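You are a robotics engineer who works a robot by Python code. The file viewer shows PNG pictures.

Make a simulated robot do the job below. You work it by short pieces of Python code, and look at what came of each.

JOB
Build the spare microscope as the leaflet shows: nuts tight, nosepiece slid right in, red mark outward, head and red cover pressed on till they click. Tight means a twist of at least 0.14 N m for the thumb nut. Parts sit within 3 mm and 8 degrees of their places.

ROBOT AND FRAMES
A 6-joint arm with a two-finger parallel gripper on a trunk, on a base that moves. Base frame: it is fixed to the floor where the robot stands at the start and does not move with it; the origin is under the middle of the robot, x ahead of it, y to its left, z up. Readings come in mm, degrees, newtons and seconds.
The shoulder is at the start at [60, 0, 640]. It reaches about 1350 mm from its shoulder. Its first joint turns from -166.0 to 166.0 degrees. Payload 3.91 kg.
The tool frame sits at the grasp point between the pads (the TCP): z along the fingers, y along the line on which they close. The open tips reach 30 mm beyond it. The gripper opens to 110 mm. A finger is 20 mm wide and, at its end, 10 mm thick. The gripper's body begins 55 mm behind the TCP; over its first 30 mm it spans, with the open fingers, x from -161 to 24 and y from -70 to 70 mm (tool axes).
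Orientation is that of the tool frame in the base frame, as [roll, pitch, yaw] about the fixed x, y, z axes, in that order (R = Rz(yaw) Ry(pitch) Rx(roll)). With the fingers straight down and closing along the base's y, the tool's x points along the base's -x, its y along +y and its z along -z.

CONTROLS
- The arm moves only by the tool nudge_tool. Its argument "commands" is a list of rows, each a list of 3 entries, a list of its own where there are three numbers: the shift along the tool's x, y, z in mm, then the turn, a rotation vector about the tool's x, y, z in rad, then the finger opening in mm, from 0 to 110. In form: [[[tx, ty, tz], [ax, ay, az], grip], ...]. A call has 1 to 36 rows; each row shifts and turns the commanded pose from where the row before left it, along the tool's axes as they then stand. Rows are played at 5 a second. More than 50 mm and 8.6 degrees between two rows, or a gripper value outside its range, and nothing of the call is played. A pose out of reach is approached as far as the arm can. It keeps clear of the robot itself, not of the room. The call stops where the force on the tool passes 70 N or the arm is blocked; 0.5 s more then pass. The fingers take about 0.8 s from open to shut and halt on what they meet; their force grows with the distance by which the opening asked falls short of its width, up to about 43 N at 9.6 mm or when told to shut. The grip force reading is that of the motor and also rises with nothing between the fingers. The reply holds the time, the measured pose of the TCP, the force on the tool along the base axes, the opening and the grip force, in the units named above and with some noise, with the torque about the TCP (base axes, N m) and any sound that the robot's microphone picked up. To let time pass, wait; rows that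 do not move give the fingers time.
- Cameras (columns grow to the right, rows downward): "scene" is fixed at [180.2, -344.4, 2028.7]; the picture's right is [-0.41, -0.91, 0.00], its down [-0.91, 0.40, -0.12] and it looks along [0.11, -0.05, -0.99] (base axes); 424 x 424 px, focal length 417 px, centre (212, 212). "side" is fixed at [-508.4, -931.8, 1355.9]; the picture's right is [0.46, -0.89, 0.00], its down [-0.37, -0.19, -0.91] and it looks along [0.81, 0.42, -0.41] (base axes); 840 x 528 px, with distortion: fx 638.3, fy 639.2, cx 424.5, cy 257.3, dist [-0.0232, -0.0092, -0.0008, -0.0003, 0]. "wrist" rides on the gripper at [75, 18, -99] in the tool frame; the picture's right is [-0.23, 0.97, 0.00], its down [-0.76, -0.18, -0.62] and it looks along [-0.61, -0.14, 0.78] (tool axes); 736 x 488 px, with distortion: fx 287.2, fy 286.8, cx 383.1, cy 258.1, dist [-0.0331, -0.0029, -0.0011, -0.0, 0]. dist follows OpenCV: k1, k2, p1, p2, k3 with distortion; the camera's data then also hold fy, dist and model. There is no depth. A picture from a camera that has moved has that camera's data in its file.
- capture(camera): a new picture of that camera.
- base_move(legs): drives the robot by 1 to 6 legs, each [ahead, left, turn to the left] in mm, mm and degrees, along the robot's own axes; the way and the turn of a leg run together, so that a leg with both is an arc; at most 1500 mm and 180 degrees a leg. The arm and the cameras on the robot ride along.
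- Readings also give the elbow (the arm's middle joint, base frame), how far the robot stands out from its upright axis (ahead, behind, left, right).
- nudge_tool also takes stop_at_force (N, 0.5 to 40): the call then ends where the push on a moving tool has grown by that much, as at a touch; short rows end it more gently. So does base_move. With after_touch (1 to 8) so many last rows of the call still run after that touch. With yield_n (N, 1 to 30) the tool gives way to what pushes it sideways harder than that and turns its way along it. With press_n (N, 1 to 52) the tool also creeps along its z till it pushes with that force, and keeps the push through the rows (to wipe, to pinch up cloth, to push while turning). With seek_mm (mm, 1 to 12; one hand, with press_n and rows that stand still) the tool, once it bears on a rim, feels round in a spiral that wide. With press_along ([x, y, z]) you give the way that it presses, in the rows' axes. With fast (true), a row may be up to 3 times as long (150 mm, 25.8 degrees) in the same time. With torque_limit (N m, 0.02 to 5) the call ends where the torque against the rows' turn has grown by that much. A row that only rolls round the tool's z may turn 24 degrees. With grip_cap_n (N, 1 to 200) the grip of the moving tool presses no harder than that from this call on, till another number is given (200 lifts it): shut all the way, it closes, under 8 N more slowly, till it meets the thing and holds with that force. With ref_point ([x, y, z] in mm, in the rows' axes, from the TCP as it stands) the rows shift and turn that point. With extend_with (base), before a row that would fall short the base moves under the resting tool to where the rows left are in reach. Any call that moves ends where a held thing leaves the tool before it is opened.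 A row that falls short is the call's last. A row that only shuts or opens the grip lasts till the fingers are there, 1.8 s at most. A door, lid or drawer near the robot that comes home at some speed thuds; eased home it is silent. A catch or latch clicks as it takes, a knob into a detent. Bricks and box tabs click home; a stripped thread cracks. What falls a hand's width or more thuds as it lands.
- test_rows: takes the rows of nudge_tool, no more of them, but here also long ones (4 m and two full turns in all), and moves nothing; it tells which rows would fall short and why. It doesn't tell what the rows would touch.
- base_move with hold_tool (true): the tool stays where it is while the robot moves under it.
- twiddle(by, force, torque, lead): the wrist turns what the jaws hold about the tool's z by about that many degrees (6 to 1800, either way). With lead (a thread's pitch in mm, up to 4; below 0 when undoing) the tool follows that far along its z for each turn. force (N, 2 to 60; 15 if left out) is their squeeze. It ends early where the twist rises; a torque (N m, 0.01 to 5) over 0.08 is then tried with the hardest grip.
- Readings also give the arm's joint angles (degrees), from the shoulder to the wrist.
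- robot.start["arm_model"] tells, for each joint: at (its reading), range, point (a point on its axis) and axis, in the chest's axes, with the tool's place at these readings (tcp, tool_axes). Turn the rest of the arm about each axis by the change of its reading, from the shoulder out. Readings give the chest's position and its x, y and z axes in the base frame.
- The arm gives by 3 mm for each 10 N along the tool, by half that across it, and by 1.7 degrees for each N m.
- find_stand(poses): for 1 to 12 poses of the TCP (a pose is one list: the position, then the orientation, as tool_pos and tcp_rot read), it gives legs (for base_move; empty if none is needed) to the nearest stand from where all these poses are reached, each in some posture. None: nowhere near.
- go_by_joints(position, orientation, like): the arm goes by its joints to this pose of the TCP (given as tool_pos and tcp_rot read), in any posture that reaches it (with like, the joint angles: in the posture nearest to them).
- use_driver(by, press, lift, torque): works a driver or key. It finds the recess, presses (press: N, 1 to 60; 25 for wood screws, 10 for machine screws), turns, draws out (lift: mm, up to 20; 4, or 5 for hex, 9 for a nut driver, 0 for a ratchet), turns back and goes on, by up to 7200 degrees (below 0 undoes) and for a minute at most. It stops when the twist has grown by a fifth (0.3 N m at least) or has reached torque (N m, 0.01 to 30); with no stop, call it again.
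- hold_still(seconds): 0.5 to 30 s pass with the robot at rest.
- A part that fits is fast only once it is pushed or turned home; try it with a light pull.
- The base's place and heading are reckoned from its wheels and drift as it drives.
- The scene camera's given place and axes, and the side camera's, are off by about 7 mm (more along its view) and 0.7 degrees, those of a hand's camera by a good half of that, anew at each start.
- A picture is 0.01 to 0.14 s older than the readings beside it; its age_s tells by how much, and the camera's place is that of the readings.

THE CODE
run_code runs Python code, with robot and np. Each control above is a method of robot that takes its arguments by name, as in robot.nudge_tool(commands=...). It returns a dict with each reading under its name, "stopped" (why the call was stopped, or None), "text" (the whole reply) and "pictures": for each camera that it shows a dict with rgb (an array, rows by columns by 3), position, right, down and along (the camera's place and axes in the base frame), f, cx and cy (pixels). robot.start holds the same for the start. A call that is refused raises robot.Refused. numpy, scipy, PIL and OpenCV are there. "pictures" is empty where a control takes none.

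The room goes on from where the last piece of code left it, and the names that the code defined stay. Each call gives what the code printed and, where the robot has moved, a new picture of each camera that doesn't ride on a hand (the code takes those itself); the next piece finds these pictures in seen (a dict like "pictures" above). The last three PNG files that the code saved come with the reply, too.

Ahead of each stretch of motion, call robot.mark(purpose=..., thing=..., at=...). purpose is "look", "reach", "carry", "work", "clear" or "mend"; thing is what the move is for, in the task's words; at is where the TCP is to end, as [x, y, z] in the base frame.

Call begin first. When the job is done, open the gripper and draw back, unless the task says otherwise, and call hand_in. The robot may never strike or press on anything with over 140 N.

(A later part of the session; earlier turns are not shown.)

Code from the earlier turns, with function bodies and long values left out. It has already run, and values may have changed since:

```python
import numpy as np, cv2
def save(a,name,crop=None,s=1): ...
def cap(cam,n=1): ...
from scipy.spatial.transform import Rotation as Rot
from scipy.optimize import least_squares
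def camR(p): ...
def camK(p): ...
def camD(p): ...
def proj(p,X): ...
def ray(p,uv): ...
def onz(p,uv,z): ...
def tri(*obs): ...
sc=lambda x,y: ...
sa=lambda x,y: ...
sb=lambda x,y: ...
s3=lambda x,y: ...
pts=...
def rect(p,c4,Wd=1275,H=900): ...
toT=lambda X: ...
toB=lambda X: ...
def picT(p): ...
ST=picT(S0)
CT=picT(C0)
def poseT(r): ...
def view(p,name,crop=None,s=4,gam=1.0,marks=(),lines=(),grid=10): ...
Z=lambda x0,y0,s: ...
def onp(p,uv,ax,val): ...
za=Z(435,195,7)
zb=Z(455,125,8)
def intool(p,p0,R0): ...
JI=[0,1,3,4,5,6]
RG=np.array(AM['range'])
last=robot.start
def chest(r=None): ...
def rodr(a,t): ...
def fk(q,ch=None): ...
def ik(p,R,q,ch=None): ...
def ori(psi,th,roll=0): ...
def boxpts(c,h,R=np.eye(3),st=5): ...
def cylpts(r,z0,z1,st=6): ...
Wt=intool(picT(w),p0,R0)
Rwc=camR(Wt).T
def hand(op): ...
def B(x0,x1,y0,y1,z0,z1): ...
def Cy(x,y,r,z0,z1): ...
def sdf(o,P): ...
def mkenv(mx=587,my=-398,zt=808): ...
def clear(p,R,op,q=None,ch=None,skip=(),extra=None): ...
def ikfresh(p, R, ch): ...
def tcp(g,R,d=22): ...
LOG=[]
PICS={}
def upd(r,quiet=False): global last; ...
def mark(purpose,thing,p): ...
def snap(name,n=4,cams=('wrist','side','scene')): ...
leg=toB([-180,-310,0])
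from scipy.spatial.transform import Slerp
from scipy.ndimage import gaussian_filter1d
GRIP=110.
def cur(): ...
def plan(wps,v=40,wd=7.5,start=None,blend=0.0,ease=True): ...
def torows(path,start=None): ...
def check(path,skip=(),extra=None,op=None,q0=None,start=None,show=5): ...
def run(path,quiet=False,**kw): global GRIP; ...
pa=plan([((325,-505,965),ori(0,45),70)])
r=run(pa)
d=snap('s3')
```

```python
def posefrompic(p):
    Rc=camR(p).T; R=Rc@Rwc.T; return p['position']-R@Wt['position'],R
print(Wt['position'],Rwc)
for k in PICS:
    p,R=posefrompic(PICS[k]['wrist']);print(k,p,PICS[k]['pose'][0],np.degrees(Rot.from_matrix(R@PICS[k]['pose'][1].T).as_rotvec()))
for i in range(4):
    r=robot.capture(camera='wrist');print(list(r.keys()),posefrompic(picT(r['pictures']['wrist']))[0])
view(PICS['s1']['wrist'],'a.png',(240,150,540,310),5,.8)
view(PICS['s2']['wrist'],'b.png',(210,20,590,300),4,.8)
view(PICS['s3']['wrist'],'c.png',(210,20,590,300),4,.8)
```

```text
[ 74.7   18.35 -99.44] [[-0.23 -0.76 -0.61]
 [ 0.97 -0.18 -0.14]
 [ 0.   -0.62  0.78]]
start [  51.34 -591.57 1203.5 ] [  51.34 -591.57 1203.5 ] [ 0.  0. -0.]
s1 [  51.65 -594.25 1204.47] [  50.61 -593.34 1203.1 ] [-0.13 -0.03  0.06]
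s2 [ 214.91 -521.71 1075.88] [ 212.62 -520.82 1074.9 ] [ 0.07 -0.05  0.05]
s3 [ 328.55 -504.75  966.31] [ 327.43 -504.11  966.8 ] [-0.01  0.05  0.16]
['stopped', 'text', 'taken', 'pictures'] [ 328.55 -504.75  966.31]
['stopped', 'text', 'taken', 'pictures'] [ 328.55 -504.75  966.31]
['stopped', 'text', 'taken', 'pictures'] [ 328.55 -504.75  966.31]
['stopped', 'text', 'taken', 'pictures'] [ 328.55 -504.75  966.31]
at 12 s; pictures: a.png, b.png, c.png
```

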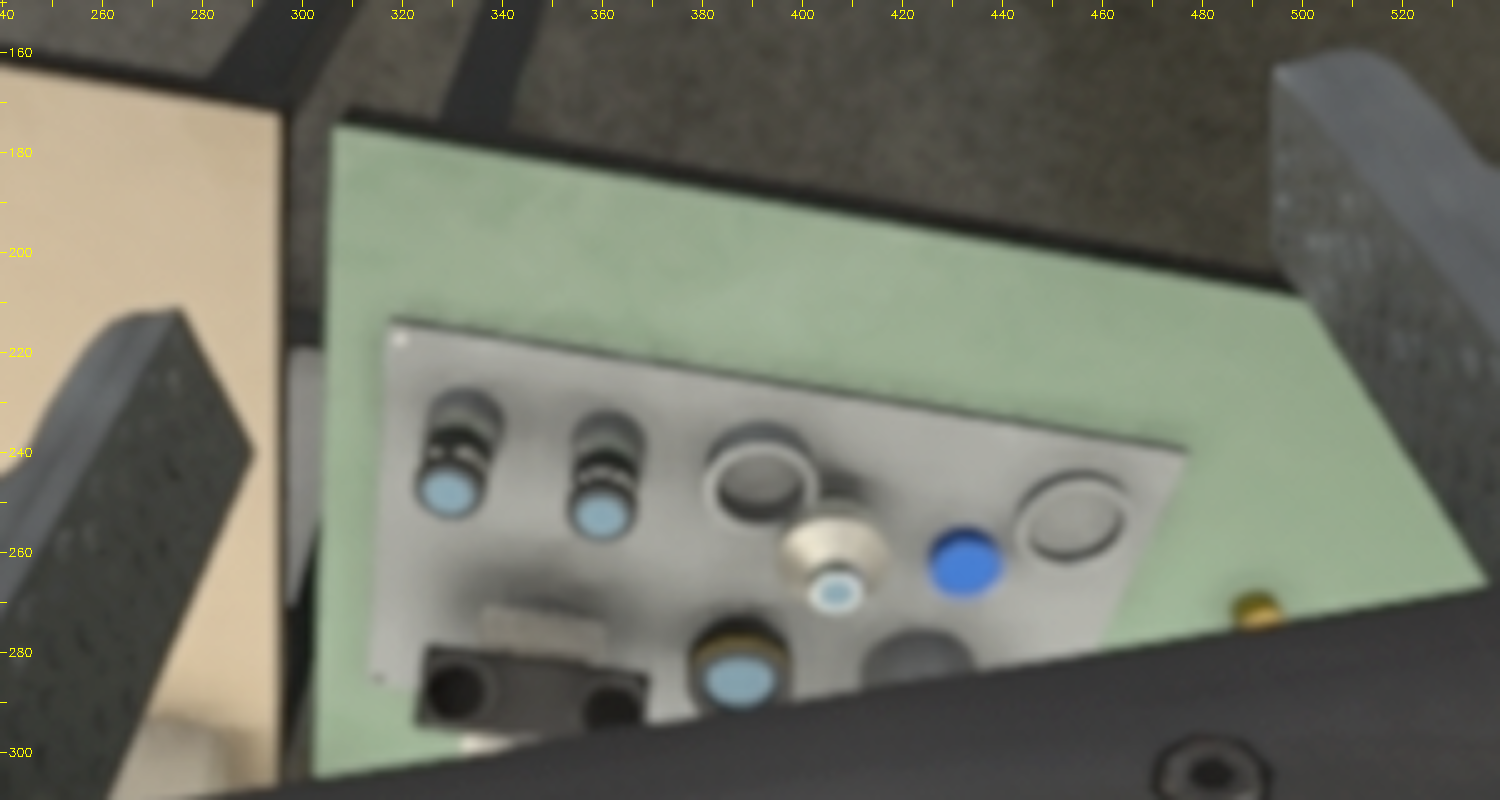

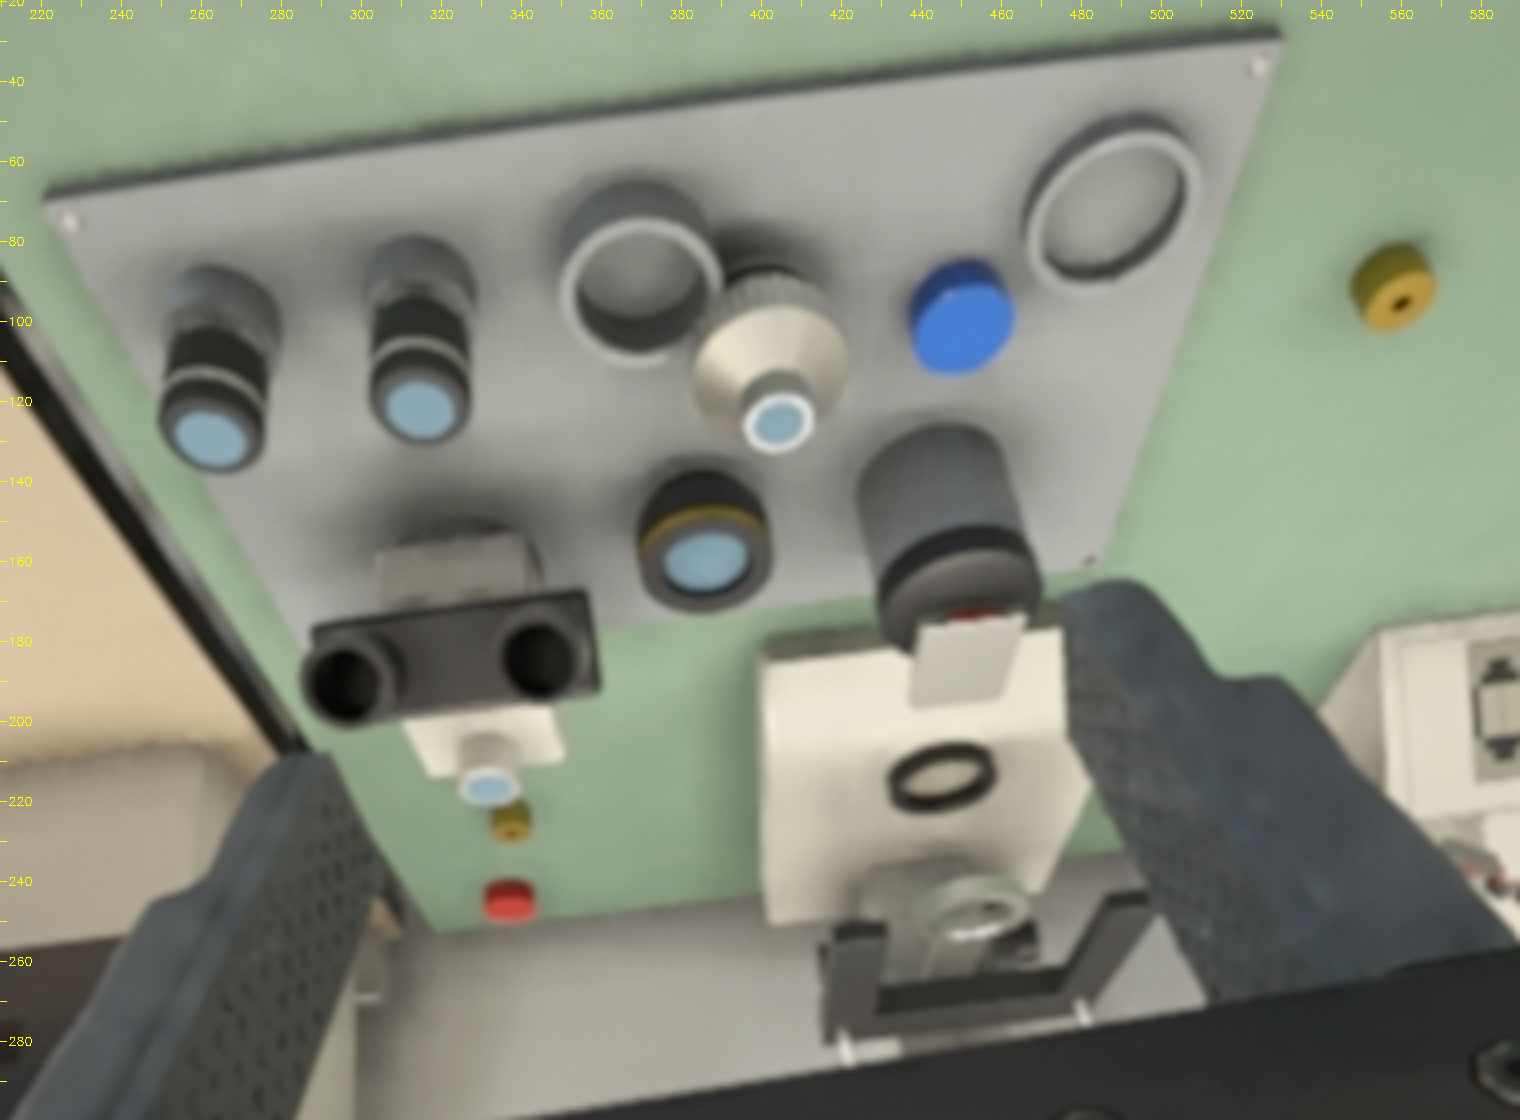

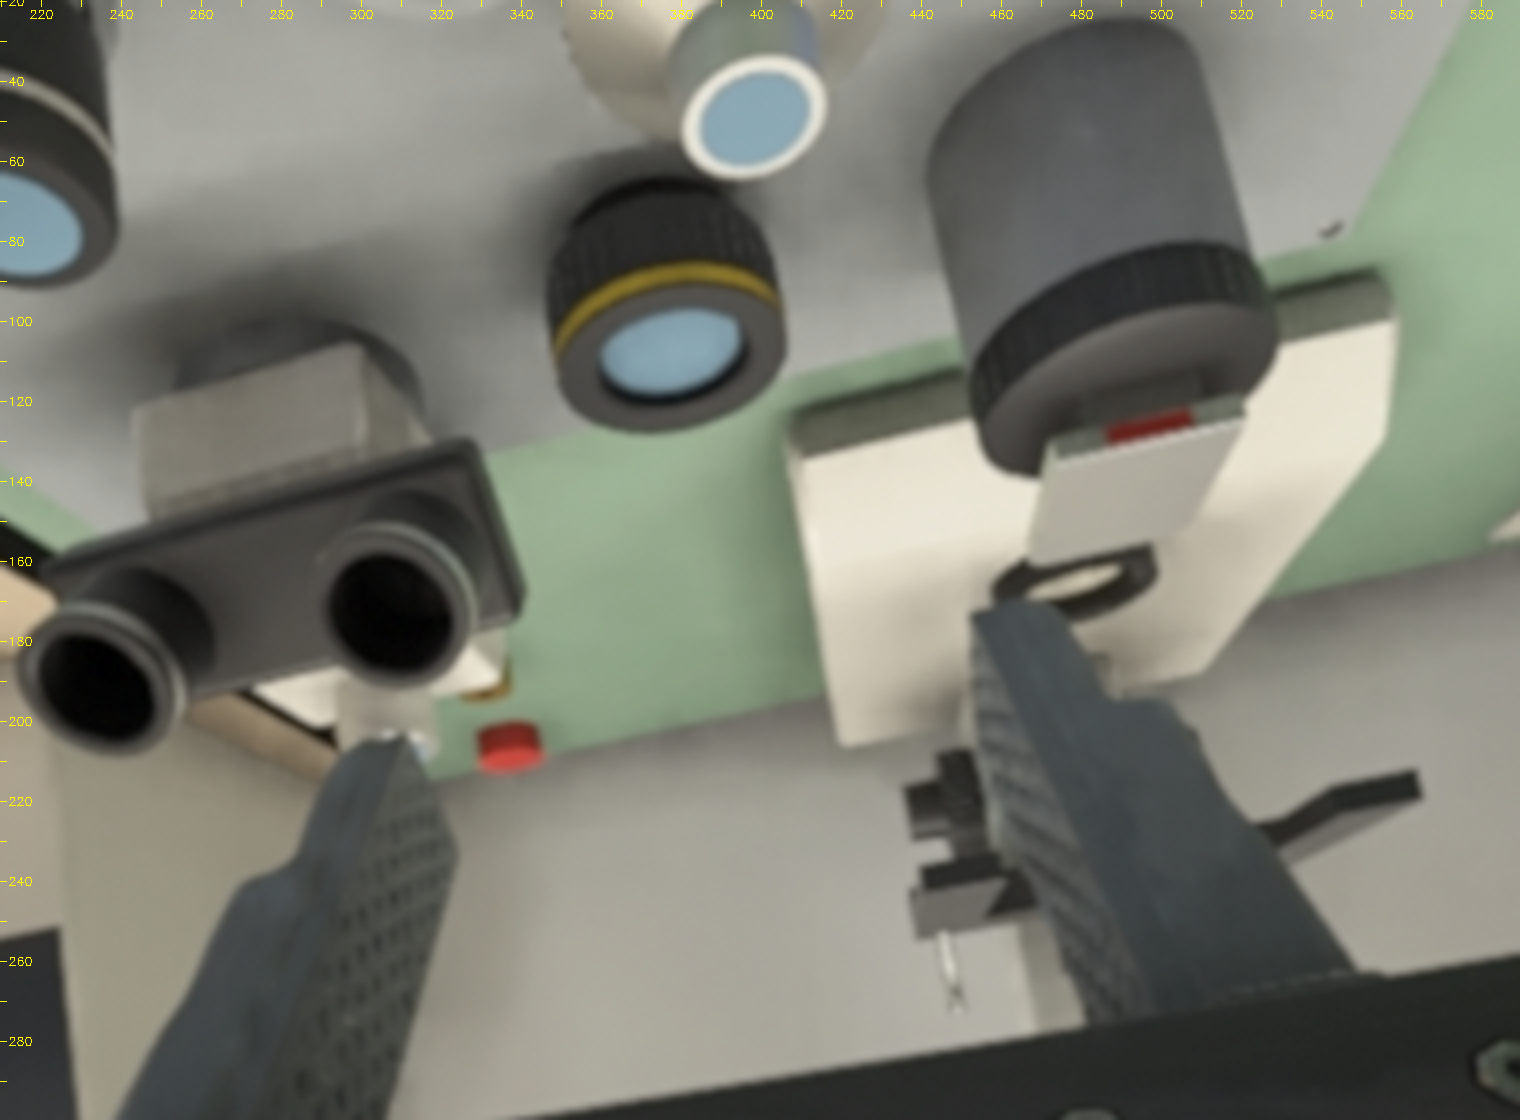

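```python
for i in range(6):
    r=robot.hold_still(seconds=0.5);upd(r,True);p,R=cur();pp,RR=posefrompic(picT(cap('wrist')))
    print(r['t'],p,r['tcp_rot'],pp,r['chest position'],r['joint angles'],fk(r['joint angles'])[0],r['ft_force'])
```

```text
12.4 [ 327.7  -503.98  966.7 ] [179.6, 45.0, 154.9] [ 328.84 -504.57  966.15] [-232.7, -209.5, 639.7] [59.7, -20.6, 0.0, 125.8, 37.7, 42.0, -55.9] [ 326.1  -501.4   968.18] [0.8, 0.0, -0.7]
12.9 [ 327.7  -503.98  966.8 ] [179.6, 45.0, 154.9] [ 328.84 -504.57  966.26] [-232.7, -209.5, 639.7] [59.7, -20.6, 0.0, 125.8, 37.7, 42.0, -55.9] [ 326.1  -501.4   968.18] [-0.4, 0.2, 0.1]
13.4 [ 327.7  -503.98  966.8 ] [179.6, 45.0, 154.9] [ 328.84 -504.57  966.26] [-232.7, -209.5, 639.7] [59.7, -20.6, 0.0, 125.8, 37.7, 42.0, -55.9] [ 326.1  -501.4   968.18] [0.5, 0.0, 0.6]
13.9 [ 327.7  -503.98  966.8 ] [179.6, 45.0, 154.9] [ 328.84 -504.56  966.25] [-232.7, -209.5, 639.7] [59.7, -20.6, 0.0, 125.8, 37.7, 42.0, -55.9] [ 326.1  -501.4   968.18] [0.4, 0.2, 0.0]
14.5 [ 327.7  -503.98  966.8 ] [179.6, 45.0, 154.9] [ 328.88 -504.66  966.25] [-232.7, -209.5, 639.7] [59.7, -20.6, 0.0, 125.8, 37.7, 42.0, -55.9] [ 326.1  -501.4   968.18] [-0.6, 1.0, 0.8]
15.0 [ 327.7  -503.98  966.8 ] [179.6, 45.0, 154.9] [ 328.88 -504.65  966.25] [-232.7, -209.5, 639.7] [59.7, -20.6, 0.0, 125.8, 37.7, 42.0, -55.9] [ 326.1  -501.4   968.18] [0.6, -0.3, 0.1]
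at 15 s; pictures: scene, side
```

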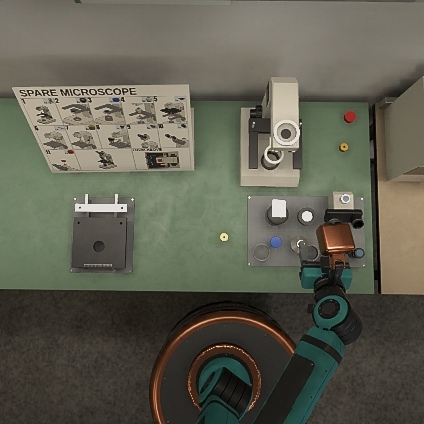

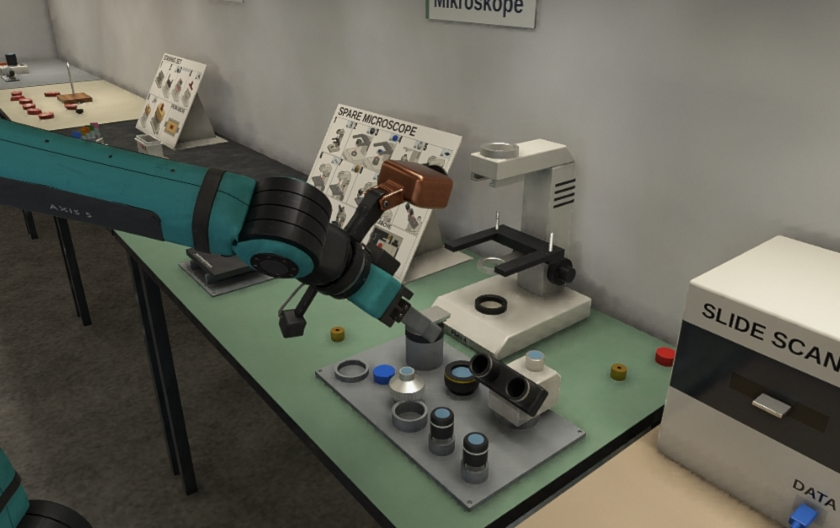

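```python
from scipy.ndimage import map_coordinates,label
def blob(p,uv,rad=30,tol=.5):
    # subpixel outline of an even-coloured patch round uv
    a=p['rgb'].astype(float);c0=np.array([map_coordinates(a[...,k],[[uv[1]],[uv[0]]],order=1)[0] for k in range(3)]);E=[]
    rs=np.arange(0,rad,.1)
    for t in np.linspace(0,2*np.pi,48,endpoint=False):
        xy=np.array(uv)[:,None]+np.array([np.cos(t),np.sin(t)])[:,None]*rs
        c=np.array([map_coordinates(a[...,k],xy[::-1],order=1) for k in range(3)]).T;dv=np.linalg.norm(c-c0,axis=1)
        i=np.argmax(dv>28)
        if i==0: continue
        g=np.linalg.norm(gaussian_filter1d(c,6,axis=0,order=1),axis=1);j=max(i-8,0)+np.argmax(g[max(i-8,0):i+14]);E.append(xy[:,j])
    E=np.array(E,np.float32);return np.array(cv2.fitEllipse(E)[0])
V={'side':ST,'scene':CT,**{k:PICS[k]['wrist'] for k in('s1','s2','s3')}}
z1=Z(240,150,5);z2=Z(210,20,4);zf=Z(0,0,2)
OBS={}
def add(n,**kw): OBS.setdefault(n,{}).update({k:np.array(v,float) for k,v in kw.items()})
for k in ['nut1','nut2','red','blue','cond','ep1','ep2','port','trayFL','trayFR','trayBR','studL','studR','stagehole','stageR','barR','barL','leafTL','leafTR','leafBR','leafBL']: add(k,scene=pts[k][0],side=pts[k][1])
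add('ep2',s1=z1(449,492),s2=z2(211,438),s3=zf(247,215));add('ep1',s1=z1(602,515),s2=z2(421,409),s3=zf(422,152));add('cond',s1=z1(836,593),s2=z2(778,422),s3=z2(754,118))
add('blue',s1=z1(965,568),s2=z2(963,328));add('port',s2=z2(489,788));add('nut1',s2=z2(1401,303));add('nut2',s2=z2(511,832));add('red',s2=z2(510,910),s3=z2(511,761))
add('trayFR',s1=z1(400,340),s2=z2(69,222));add('trayFL',s2=z2(1259,68))
add('trayBL',scene=sc(748,593),s2=z2(1089,557),s3=z2(1329,226))
add('nFR',side=sa(502,137),s2=z2(920,626),s3=z2(1051,462));add('nFL',side=sa(449,100),s2=z2(1026,615),s3=z2(1246,414));add('nBR',side=sa(602,97),s2=z2(911,708),s3=z2(1027,565));add('nBL',side=sa(549,63),s2=z2(1001,700))
add('bFR',side=sa(792,257),s2=z2(762,662),s3=z2(800,460),scene=sc(895,560));add('bFL',s2=z2(1062,628),s3=z2(1396,318),scene=sc(724,557))
add('bBR',side=za(1094,728),s2=z2(769,925),s3=z2(841,747))
add('fLL',side=za(68,342),s3=z2(1422,798),scene=sc(747,503));add('fRR',side=za(495,541),s2=z2(833,940),scene=sc(906,505));add('fRL',side=za(420,507),s2=z2(886,934),scene=sc(880,505));add('fLR',side=za(133,368),s2=z2(1108,907),scene=sc(772,503))
add('studR',side=za(819,266),s3=z2(956,1008));add('studL',side=za(440,116));add('studRb',side=za(808,394),s2=z2(842,1032),s3=z2(943,933));add('studLb',side=za(434,240),s2=z2(1078,1001))
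add('fBR',side=za(906,381),s2=z2(826,1044),s3=z2(917,940))
add('tabFR',s1=z1(332,125),scene=sc(1121,880))
RAD={'ep1':10,'ep2':10,'cond':8,'port':9,'blue':16}
for n in ['ep1','ep2','cond','port']:
    for v in OBS[n]:
        if v!='scene':
            b=blob(V[v],OBS[n][v]);print(n,v,b-OBS[n][v],end=';');OBS[n][v]=b
FING=[('s1',(1,-1),z1(181,309)),('s1',(-1,-1),z1(255,455)),('s1',(1,1),z1(1272,68)),('s1',(-1,1),z1(1275,262)),('s2',(1,-1),z2(328,755)),('s2',(1,1),z2(1064,597)),('s2',(-1,1),z2(1069,742)),('s3',(1,-1),z2(405,735)),('s3',(-1,-1),z2(459,853)),('s3',(1,1),z2(970,612))]
def corr(p,c):
    R=camR(p).T;q=dict(p);q['position']=p['position']+R@c[:3];R2=R@Rot.from_rotvec(np.radians(c[3:])).as_matrix()
    q['right'],q['down'],q['along']=R2.T;return q
def circ(c,r,n=48,R=np.eye(3)):
    t=np.linspace(0,2*np.pi,n+1);return np.array(c)+r*np.c_[np.cos(t),np.sin(t),0*t]@R.T
def fproj(p,X):
    Y=(np.atleast_2d(X)-p['position'])@np.array([p['right'],p['down'],p['along']]).T;x=Y[:,0]/Y[:,2];y=Y[:,1]/Y[:,2];k1,k2,p1,p2,k3=camD(p);r2=x*x+y*y;s=1+k1*r2+k2*r2*r2
    return np.c_[p['f']*(x*s+2*p1*x*y+p2*(r2+2*x*x))+p['cx'],p.get('fy',p['f'])*(y*s+p1*(r2+2*y*y)+2*p2*x*y)+p['cy']]
def fromtool(pc,p,R):
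    q=dict(pc);q['position']=p+R@pc['position']
    for k in['right','down','along']:q[k]=R@pc[k]
    return q
def BA(V,show=True):
    names=list(OBS);Xi=np.array([tri(*[(V[v],u) for v,u in OBS[n].items()])[0] for n in names])
    def res(x,det=False):
        C={v:corr(V[v],x[6:12] if v=='side' else x[12:18] if v=='scene' else x[:6]) for v in V};X=x[20:].reshape(-1,3);o=[];D={}
        for v in V:
            idx=[i for i,n in enumerate(names) if v in OBS[n]]
            if not idx: continue
            U=fproj(C[v],X[idx])
            for j,i in enumerate(idx):
                if names[i] in RAD and v not in('side','scene'):
                    c=fproj(C[v],circ(X[i],RAD[names[i]],120));U[j]=(c.max(0)+c.min(0))/2
            e=U-np.array([OBS[names[i]][v] for i in idx]);D[v]={names[i]:e[j].round(1).tolist() for j,i in enumerate(idx)}
            o.append((e/np.array([[.25 if names[i] in RAD else .5] for i in idx])).ravel())
        wc=corr(Wt,x[:6]);e=np.array([fproj(wc,[s[0]*x[18],s[1]*(PICS[k]['op']/2+x[19]),30])[0]-u for k,s,u in FING]);D['fing']=e.round(1).tolist();o.append(e.ravel()/.7)
        o+=[x[:3]/4,x[3:6]/.4,x[6:9]/9,x[9:12]/.7,x[12:15]/9,x[15:18]/.7,[(x[18]-10)/1,x[19]/.5]]
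        return D if det else np.concatenate(o)
    s=least_squares(res,np.r_[np.zeros(18),10,0,Xi.ravel()],loss='soft_l1',f_scale=2)
    print('\ncost',s.cost,'wrist',s.x[:6],'side',s.x[6:12],'scene',s.x[12:18],s.x[18:20])
    if show:
        for k,v in res(s.x,True).items(): print(k,v if k=='fing' else {a:b for a,b in v.items() if np.abs(b).max()>.7})
    return s.x[:20],dict(zip(names,s.x[20:].reshape(-1,3)))
V2=dict(V);V2.update({k:fromtool(Wt,*PICS[k]['pose']) for k in('s1','s2','s3')})
c2,Xb=BA(V2,False)
CAL,XP=BA(V)
for k in XP: print(k,XP[k],Xb[k])
```

```text
ep1 side [0.19 0.05];ep1 s1 [-0.15 -0.19];ep1 s2 [-0.13 -0.02];ep1 s3 [-0.07 -0.4 ];ep2 side [0.14 0.11];ep2 s1 [-0.1  -0.27];ep2 s2 [-0.09  0.01];ep2 s3 [-0.06 -0.01];cond side [-0.1  0.4];cond s1 [-0.11 -0.19];cond s2 [0.23 0.29];cond s3 [ 0.07 -0.02];port side [ 0.58 -0.14];port s2 [0.11 0.95];
cost 125.50868066786424 wrist [-1.6   4.11  0.94 -0.83  0.23  0.11] side [-2.99  9.29 -2.08  0.36  0.6  -0.44] scene [-1.24 11.77 11.87  0.23 -0.04 -0.57] [9.88 0.87]

cost 134.10305482120484 wrist [-1.41  5.52  0.04 -0.34  0.2  -0.18] side [ 1.02  3.23 -6.47 -0.08  0.43 -0.36] scene [-6.14  5.31  5.81 -0.06  0.13 -0.74] [9.93 1.22]
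side {'bFR': [-1.3, 0.6]}
scene {'bFR': [-1.1, -1.1]}
s1 {'ep2': [-0.1, 0.8]}
s2 {'bFL': [17.8, -2.2]}
s3 {'bFR': [-1.0, 0.2], 'bFL': [-0.9, 0.6]}
fing [[-0.3, -0.4], [0.5, 0.3], [0.8, 1.3], [-0.2, -0.7], [-0.1, -0.8], [-0.4, -0.3], [-0.5, -0.4], [0.3, -0.1], [0.1, 1.4], [0.0, 0.7]]
nut1 [ 370.9  -269.46  813.26] [ 370.34 -270.17  816.13]
nut2 [ 646.35 -620.72  813.9 ] [ 642.91 -619.63  817.45]
red [ 739.85 -641.09  813.48] [ 735.26 -640.19  818.14]
blue [ 359.58 -418.96  819.1 ] [ 359.09 -418.37  821.5 ]
cond [ 354.02 -482.09  855.44] [ 353.13 -481.34  857.42]
ep1 [ 331.71 -584.19  858.28] [ 330.99 -582.46  859.22]
ep2 [ 332.18 -644.63  858.56] [ 331.34 -642.54  859.12]
port [ 479.33 -598.18  892.28] [ 476.91 -597.11  893.97]
trayFL [ 295.38 -344.24  806.42] [ 295.18 -344.17  808.51]
trayFR [ 298.92 -674.91  805.64] [ 297.99 -672.46  806.54]
trayBR [ 492.39 -673.97  806.88] [ 490.26 -671.97  809.12]
studL [ 659.04 -335.77  974.78] [ 655.35 -337.31  978.34]
studR [ 660.29 -457.36  974.1 ] [ 655.98 -458.4   977.55]
stagehole [335.11  86.96 832.36] [335.61  83.22 836.92]
stageR [402.14  26.75 832.06] [401.98  23.34 836.79]
barR [447.94  26.82 826.54] [447.42  23.28 831.64]
barL [444.89 148.07 827.65] [444.62 143.45 833.32]
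leafTL [ 704.38  253.77 1059.62] [ 700.63  246.39 1065.73]
leafTR [ 720.05 -170.47 1062.86] [ 715.59 -173.86 1066.95]
leafBR [ 570.61 -177.19  798.54] [ 568.86 -179.24  803.73]
leafBL [552.79 245.02 798.38] [551.9  239.21 805.56]
trayBL [ 489.39 -342.11  804.09] [ 488.02 -343.23  808.31]
nFR [ 422.1  -436.53  882.61] [ 420.06 -436.76  885.13]
nFL [ 427.13 -398.03  879.18] [ 425.   -398.83  882.07]
nBR [ 471.33 -434.74  881.81] [ 468.86 -435.17  884.74]
nBL [ 475.51 -398.25  879.91] [ 473.75 -398.36  882.34]
bFR [ 527.15 -481.78  812.28] [ 524.81 -481.63  816.19]
bFL [ 522.08 -316.    814.33] [ 520.67 -317.49  818.83]
bBR [ 752.01 -481.69  837.31] [ 746.9  -482.56  842.9 ]
fLL [ 547.39 -327.61  941.57] [ 544.69 -329.4   944.9 ]
fRR [ 549.15 -467.98  941.54] [ 546.32 -468.1   943.85]
fRL [ 548.78 -445.44  941.39] [ 546.01 -445.7   943.77]
fLR [ 548.42 -350.58  941.05] [ 545.84 -351.48  943.81]
studRb [ 659.54 -457.6   943.91] [ 655.01 -458.64  947.65]
studLb [ 657.29 -337.42  943.14] [ 653.95 -338.72  946.76]
fBR [ 684.13 -465.72  942.52] [ 679.29 -466.82  946.45]
tabFR [ 218.24 -707.28  794.  ] [ 218.13 -703.51  796.02]
at 15 s; pictures: none, as the robot has not moved
```

```python
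del OBS['bFL']['s2']
CAL,XP=BA(V,False);c2,Xb=BA(V2,False)
def boxlines(c,h,R=np.eye(3)):
    L=[]
    for ax in range(3):
        for s in(-1,1):
            for t in(-1,1):
                a=np.zeros((2,3));a[:,ax]=[-1,1];a[:,(ax+1)%3]=s;a[:,(ax+2)%3]=t;L.append((a*h)@R.T+c)
    return L
def handlines(op):
    L=boxlines([0,0,-80],[24,66,25])+boxlines(*CAMB)+boxlines(*COPB)+boxlines(*BLK)+[circ([0,0,-112],38)]
    for s in(-1,1):L+=boxlines([0,s*(op/2+5),15],[10,5,15])
    return L
CAMB=(Wt['position']-24*Rwc[:,2],[12,12,12],Rwc);COPB=([-122,0,-97],[20,31,28],Rot.from_euler('y',-20,degrees=True).as_matrix());BLK=([-35,0,-92],[12,15,20])
for k,f,crop,s in(('s1','a.png',(0,0,330,260),4),('s2','b.png',(140,20,420,310),4),('s3','c.png',(220,140,480,360),5)):
    sd=corr(PICS[k]['side'],CAL[6:12]);p,R=posefrompic(PICS[k]['wrist'])
    view(sd,f,crop,s,.6,lines=[fproj(sd,l@R.T+p) for l in handlines(PICS[k]['op'])])
```

```text
cost 59.709422271069734 wrist [-1.35  5.46  0.06 -0.36  0.18 -0.18] side [ 1.01  3.56 -6.69 -0.06  0.44 -0.37] scene [-6.22  5.11  5.55 -0.06  0.13 -0.73] [9.93 1.21]

cost 54.78842306016365 wrist [-1.56  4.06  0.99 -0.84  0.22  0.11] side [-2.92  9.56 -2.26  0.38  0.61 -0.44] scene [-1.23 11.53 11.62  0.23 -0.04 -0.57] [9.88 0.86]
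at 15 s; pictures: a.png, b.png, c.png
```

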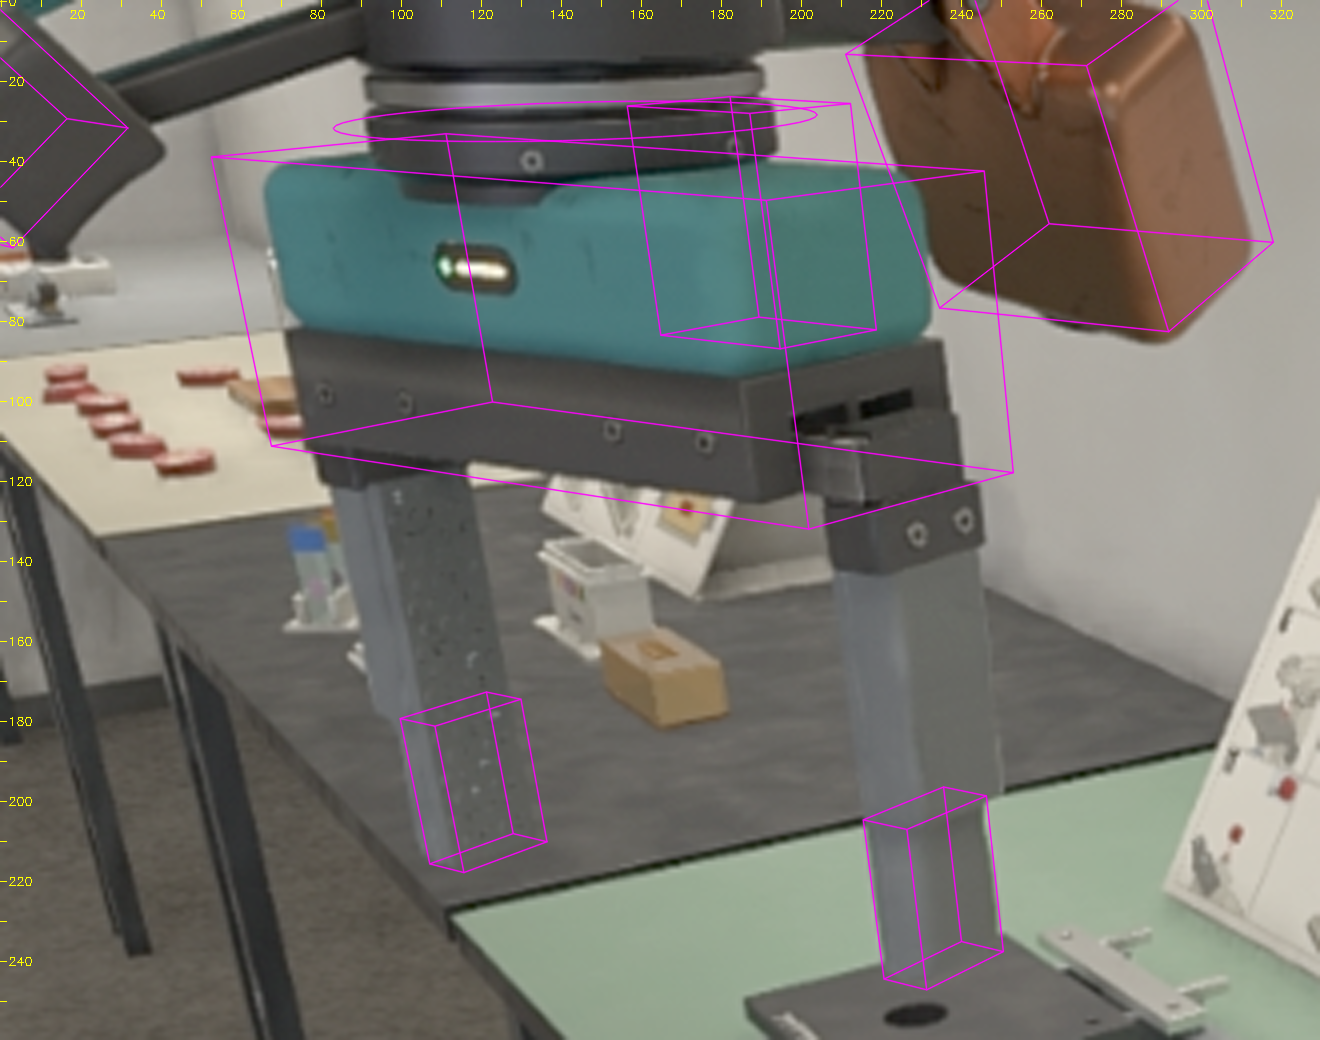

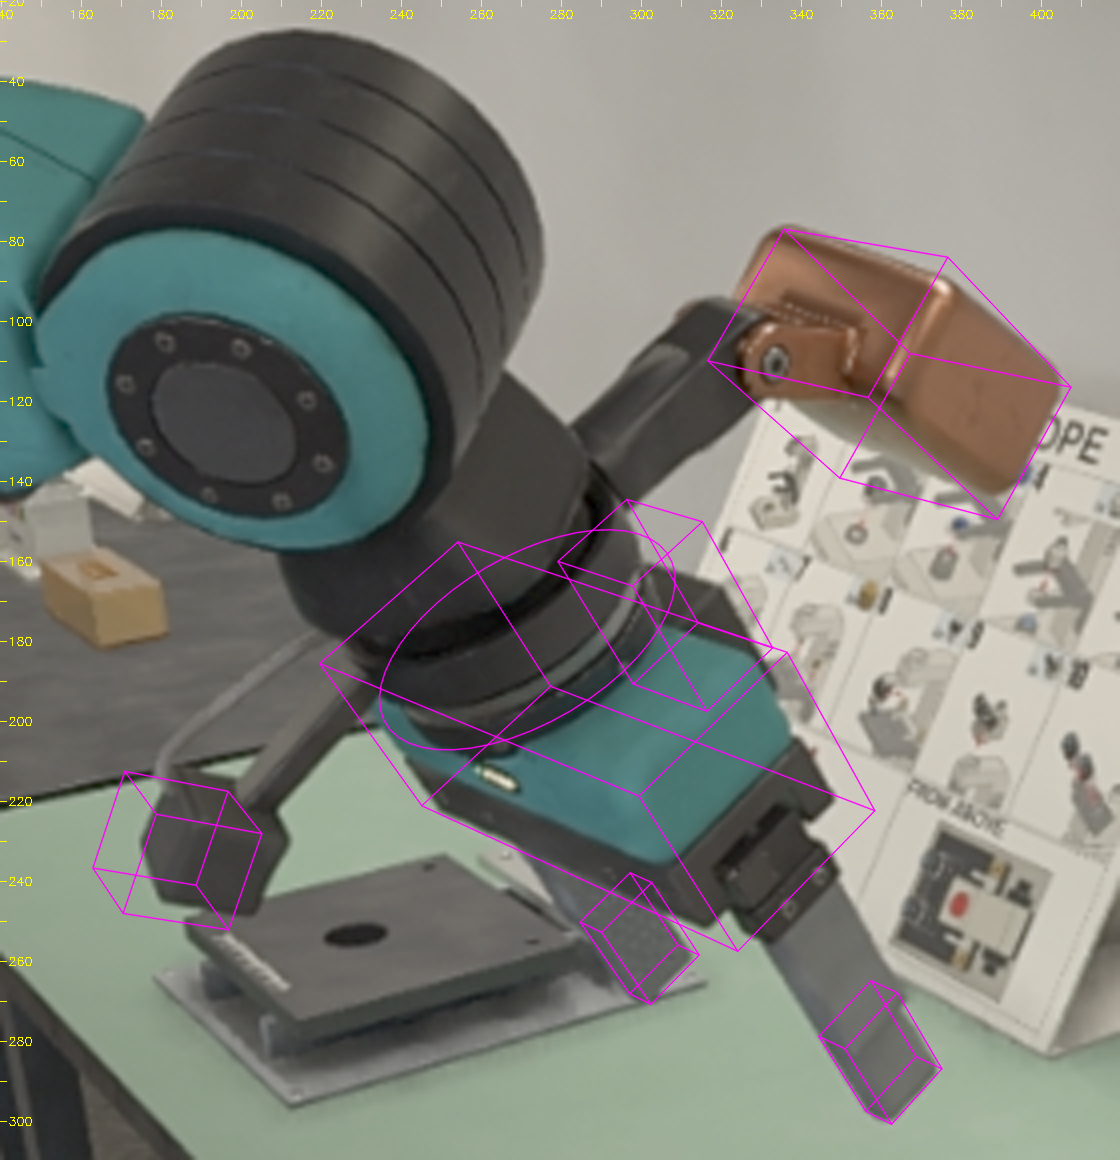

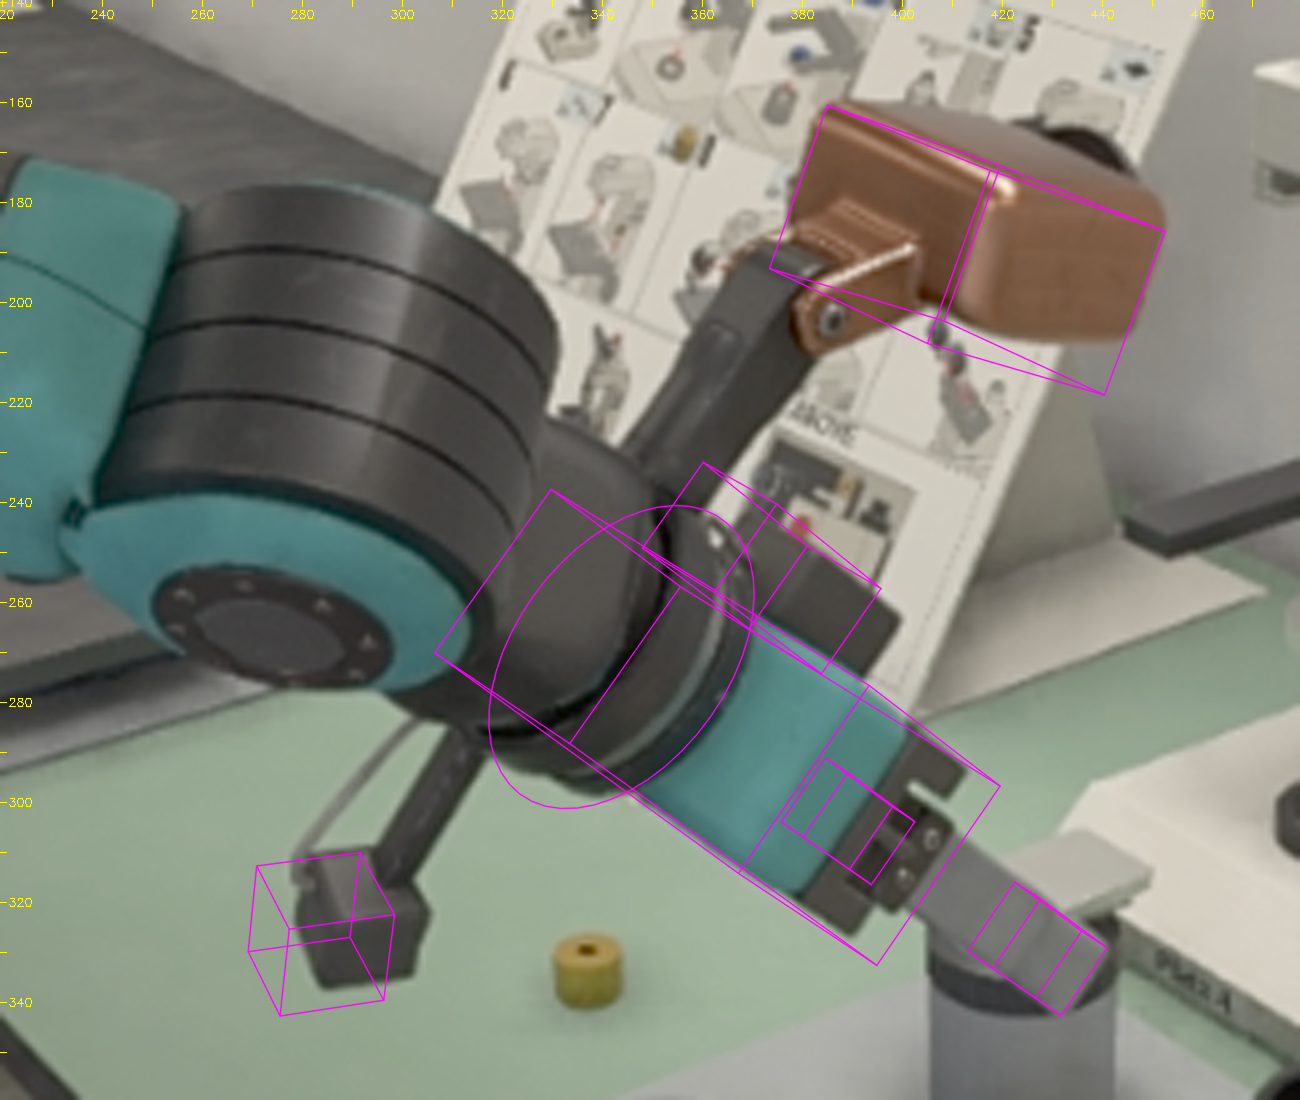

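```python
CAMB=(Wt['position']-15*Rwc[:,2],[12,12,12],Rwc);COPB=([-125,0,-97],[19,31,28],Rot.from_euler('y',-27,degrees=True).as_matrix());BLK=([-33,0,-88],[11,15,20])
HB={'body':np.vstack([boxpts([0,0,-81.5],[24,58,23.5]),boxpts(*BLK)]),'flange':cylpts(36,-105,-165),'cam':boxpts(*CAMB),'cambr':np.linspace([35,8,-137],[85,20,-125],10),'copper':boxpts(*COPB),'coplens':cylpts(14,-76,-64)+[-146,0,0],'copbr':boxpts([-75,0,-137],[40,15,12])}
def cal(p,kind='wrist'): return corr(p,{'wrist':CAL[:6],'side':CAL[6:12],'scene':CAL[12:18]}[kind])
SC=cal(ST,'side');CC=cal(CT,'scene');W2=cal(PICS['s2']['wrist']);W3=cal(PICS['s3']['wrist'])
print('lamp',tri((W2,z2(705,561)),(W3,z2(671,353)),(SC,sa(648,326))))
print('lring',tri((W2,z2(943,783)),(SC,za(393,747)),(CC,sc(812,480))),onp(SC,za(393,747),1,-397.7))
print('cring',onp(SC,za(400,481),1,-397.7),'top',onp(SC,zb(357,176),1,-397.7))
for n,q in dict(a=(342,302),b=(340,440),c=(955,290),d=(783,340)).items(): print('side',n,onp(SC,zb(*q),1,-427.5))
for n,q in dict(a=(322,503),b=(553,447),c=(322,438)).items(): print('rail',n,onp(SC,zb(*q),1,-423))
def rev(x,y,prof): return [circ([x,y,z],r) for r,z in prof]
def ov(p,L,name,crop=None,s=None,gam=.7,pad=15):
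    U=[fproj(p,l) for l in L]
    if crop is None:
        A=np.vstack(U);h,wd=p['rgb'].shape[:2];crop=(max(0,A[:,0].min()-pad),max(0,A[:,1].min()-pad),min(wd,A[:,0].max()+pad),min(h,A[:,1].max()+pad))
    if s is None: s=max(1,min(10,int(min(1400/(crop[2]-crop[0]),1000/(crop[3]-crop[1])))))
    if name: print(name,'crop',[int(c) for c in crop],'s',s)
    return view(p,name,crop,s,gam,lines=U)
L=rev(434.5,-505,[(17,803.5),(22,811.5),(24,833.5),(16,833.5)])+rev(354,-482,[(16,803.5),(11,855.4),(11,843),(24,833),(22,815)])+rev(359.6,-419,[(15.5,803.5),(15.5,819)])+rev(433,-417,[(28,803.5),(28,858),(28,870)])+rev(331.7,-584.2,[(14,856),(14,828),(16,820),(16,803.5)])
ov(SC,L,'a.png');ov(W3,L,'b.png');ov(W2,L,'c.png');
```

```text
lamp (array([ 434.08, -505.7 ,  833.17]), [0.38370808033629356, 0.506206274778963, 0.4840619805358572])
lring (array([ 593.36, -397.72,  846.57]), [1.1403132804824188, 0.9057968828417109, 0.7987037390877175]) [ 592.99 -397.7   847.68]
cring [ 590.12 -397.7   918.53] top [ 591.68 -397.7  1111.1 ]
side a [ 559.73 -427.5  1099.12]
side b [ 561.25 -427.5  1072.87]
side c [ 734.44 -427.5  1071.98]
side d [ 682.59 -427.5  1070.57]
rail a [ 562.03 -423.   1059.47]
rail b [ 623.47 -423.   1058.65]
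rail c [ 561.08 -423.   1072.14]
a.png crop [358, 299, 493, 471] s 5
b.png crop [159, 0, 544, 156] s 3
c.png crop [285, 61, 485, 199] s 6
at 15 s; pictures: a.png, b.png, c.png
```

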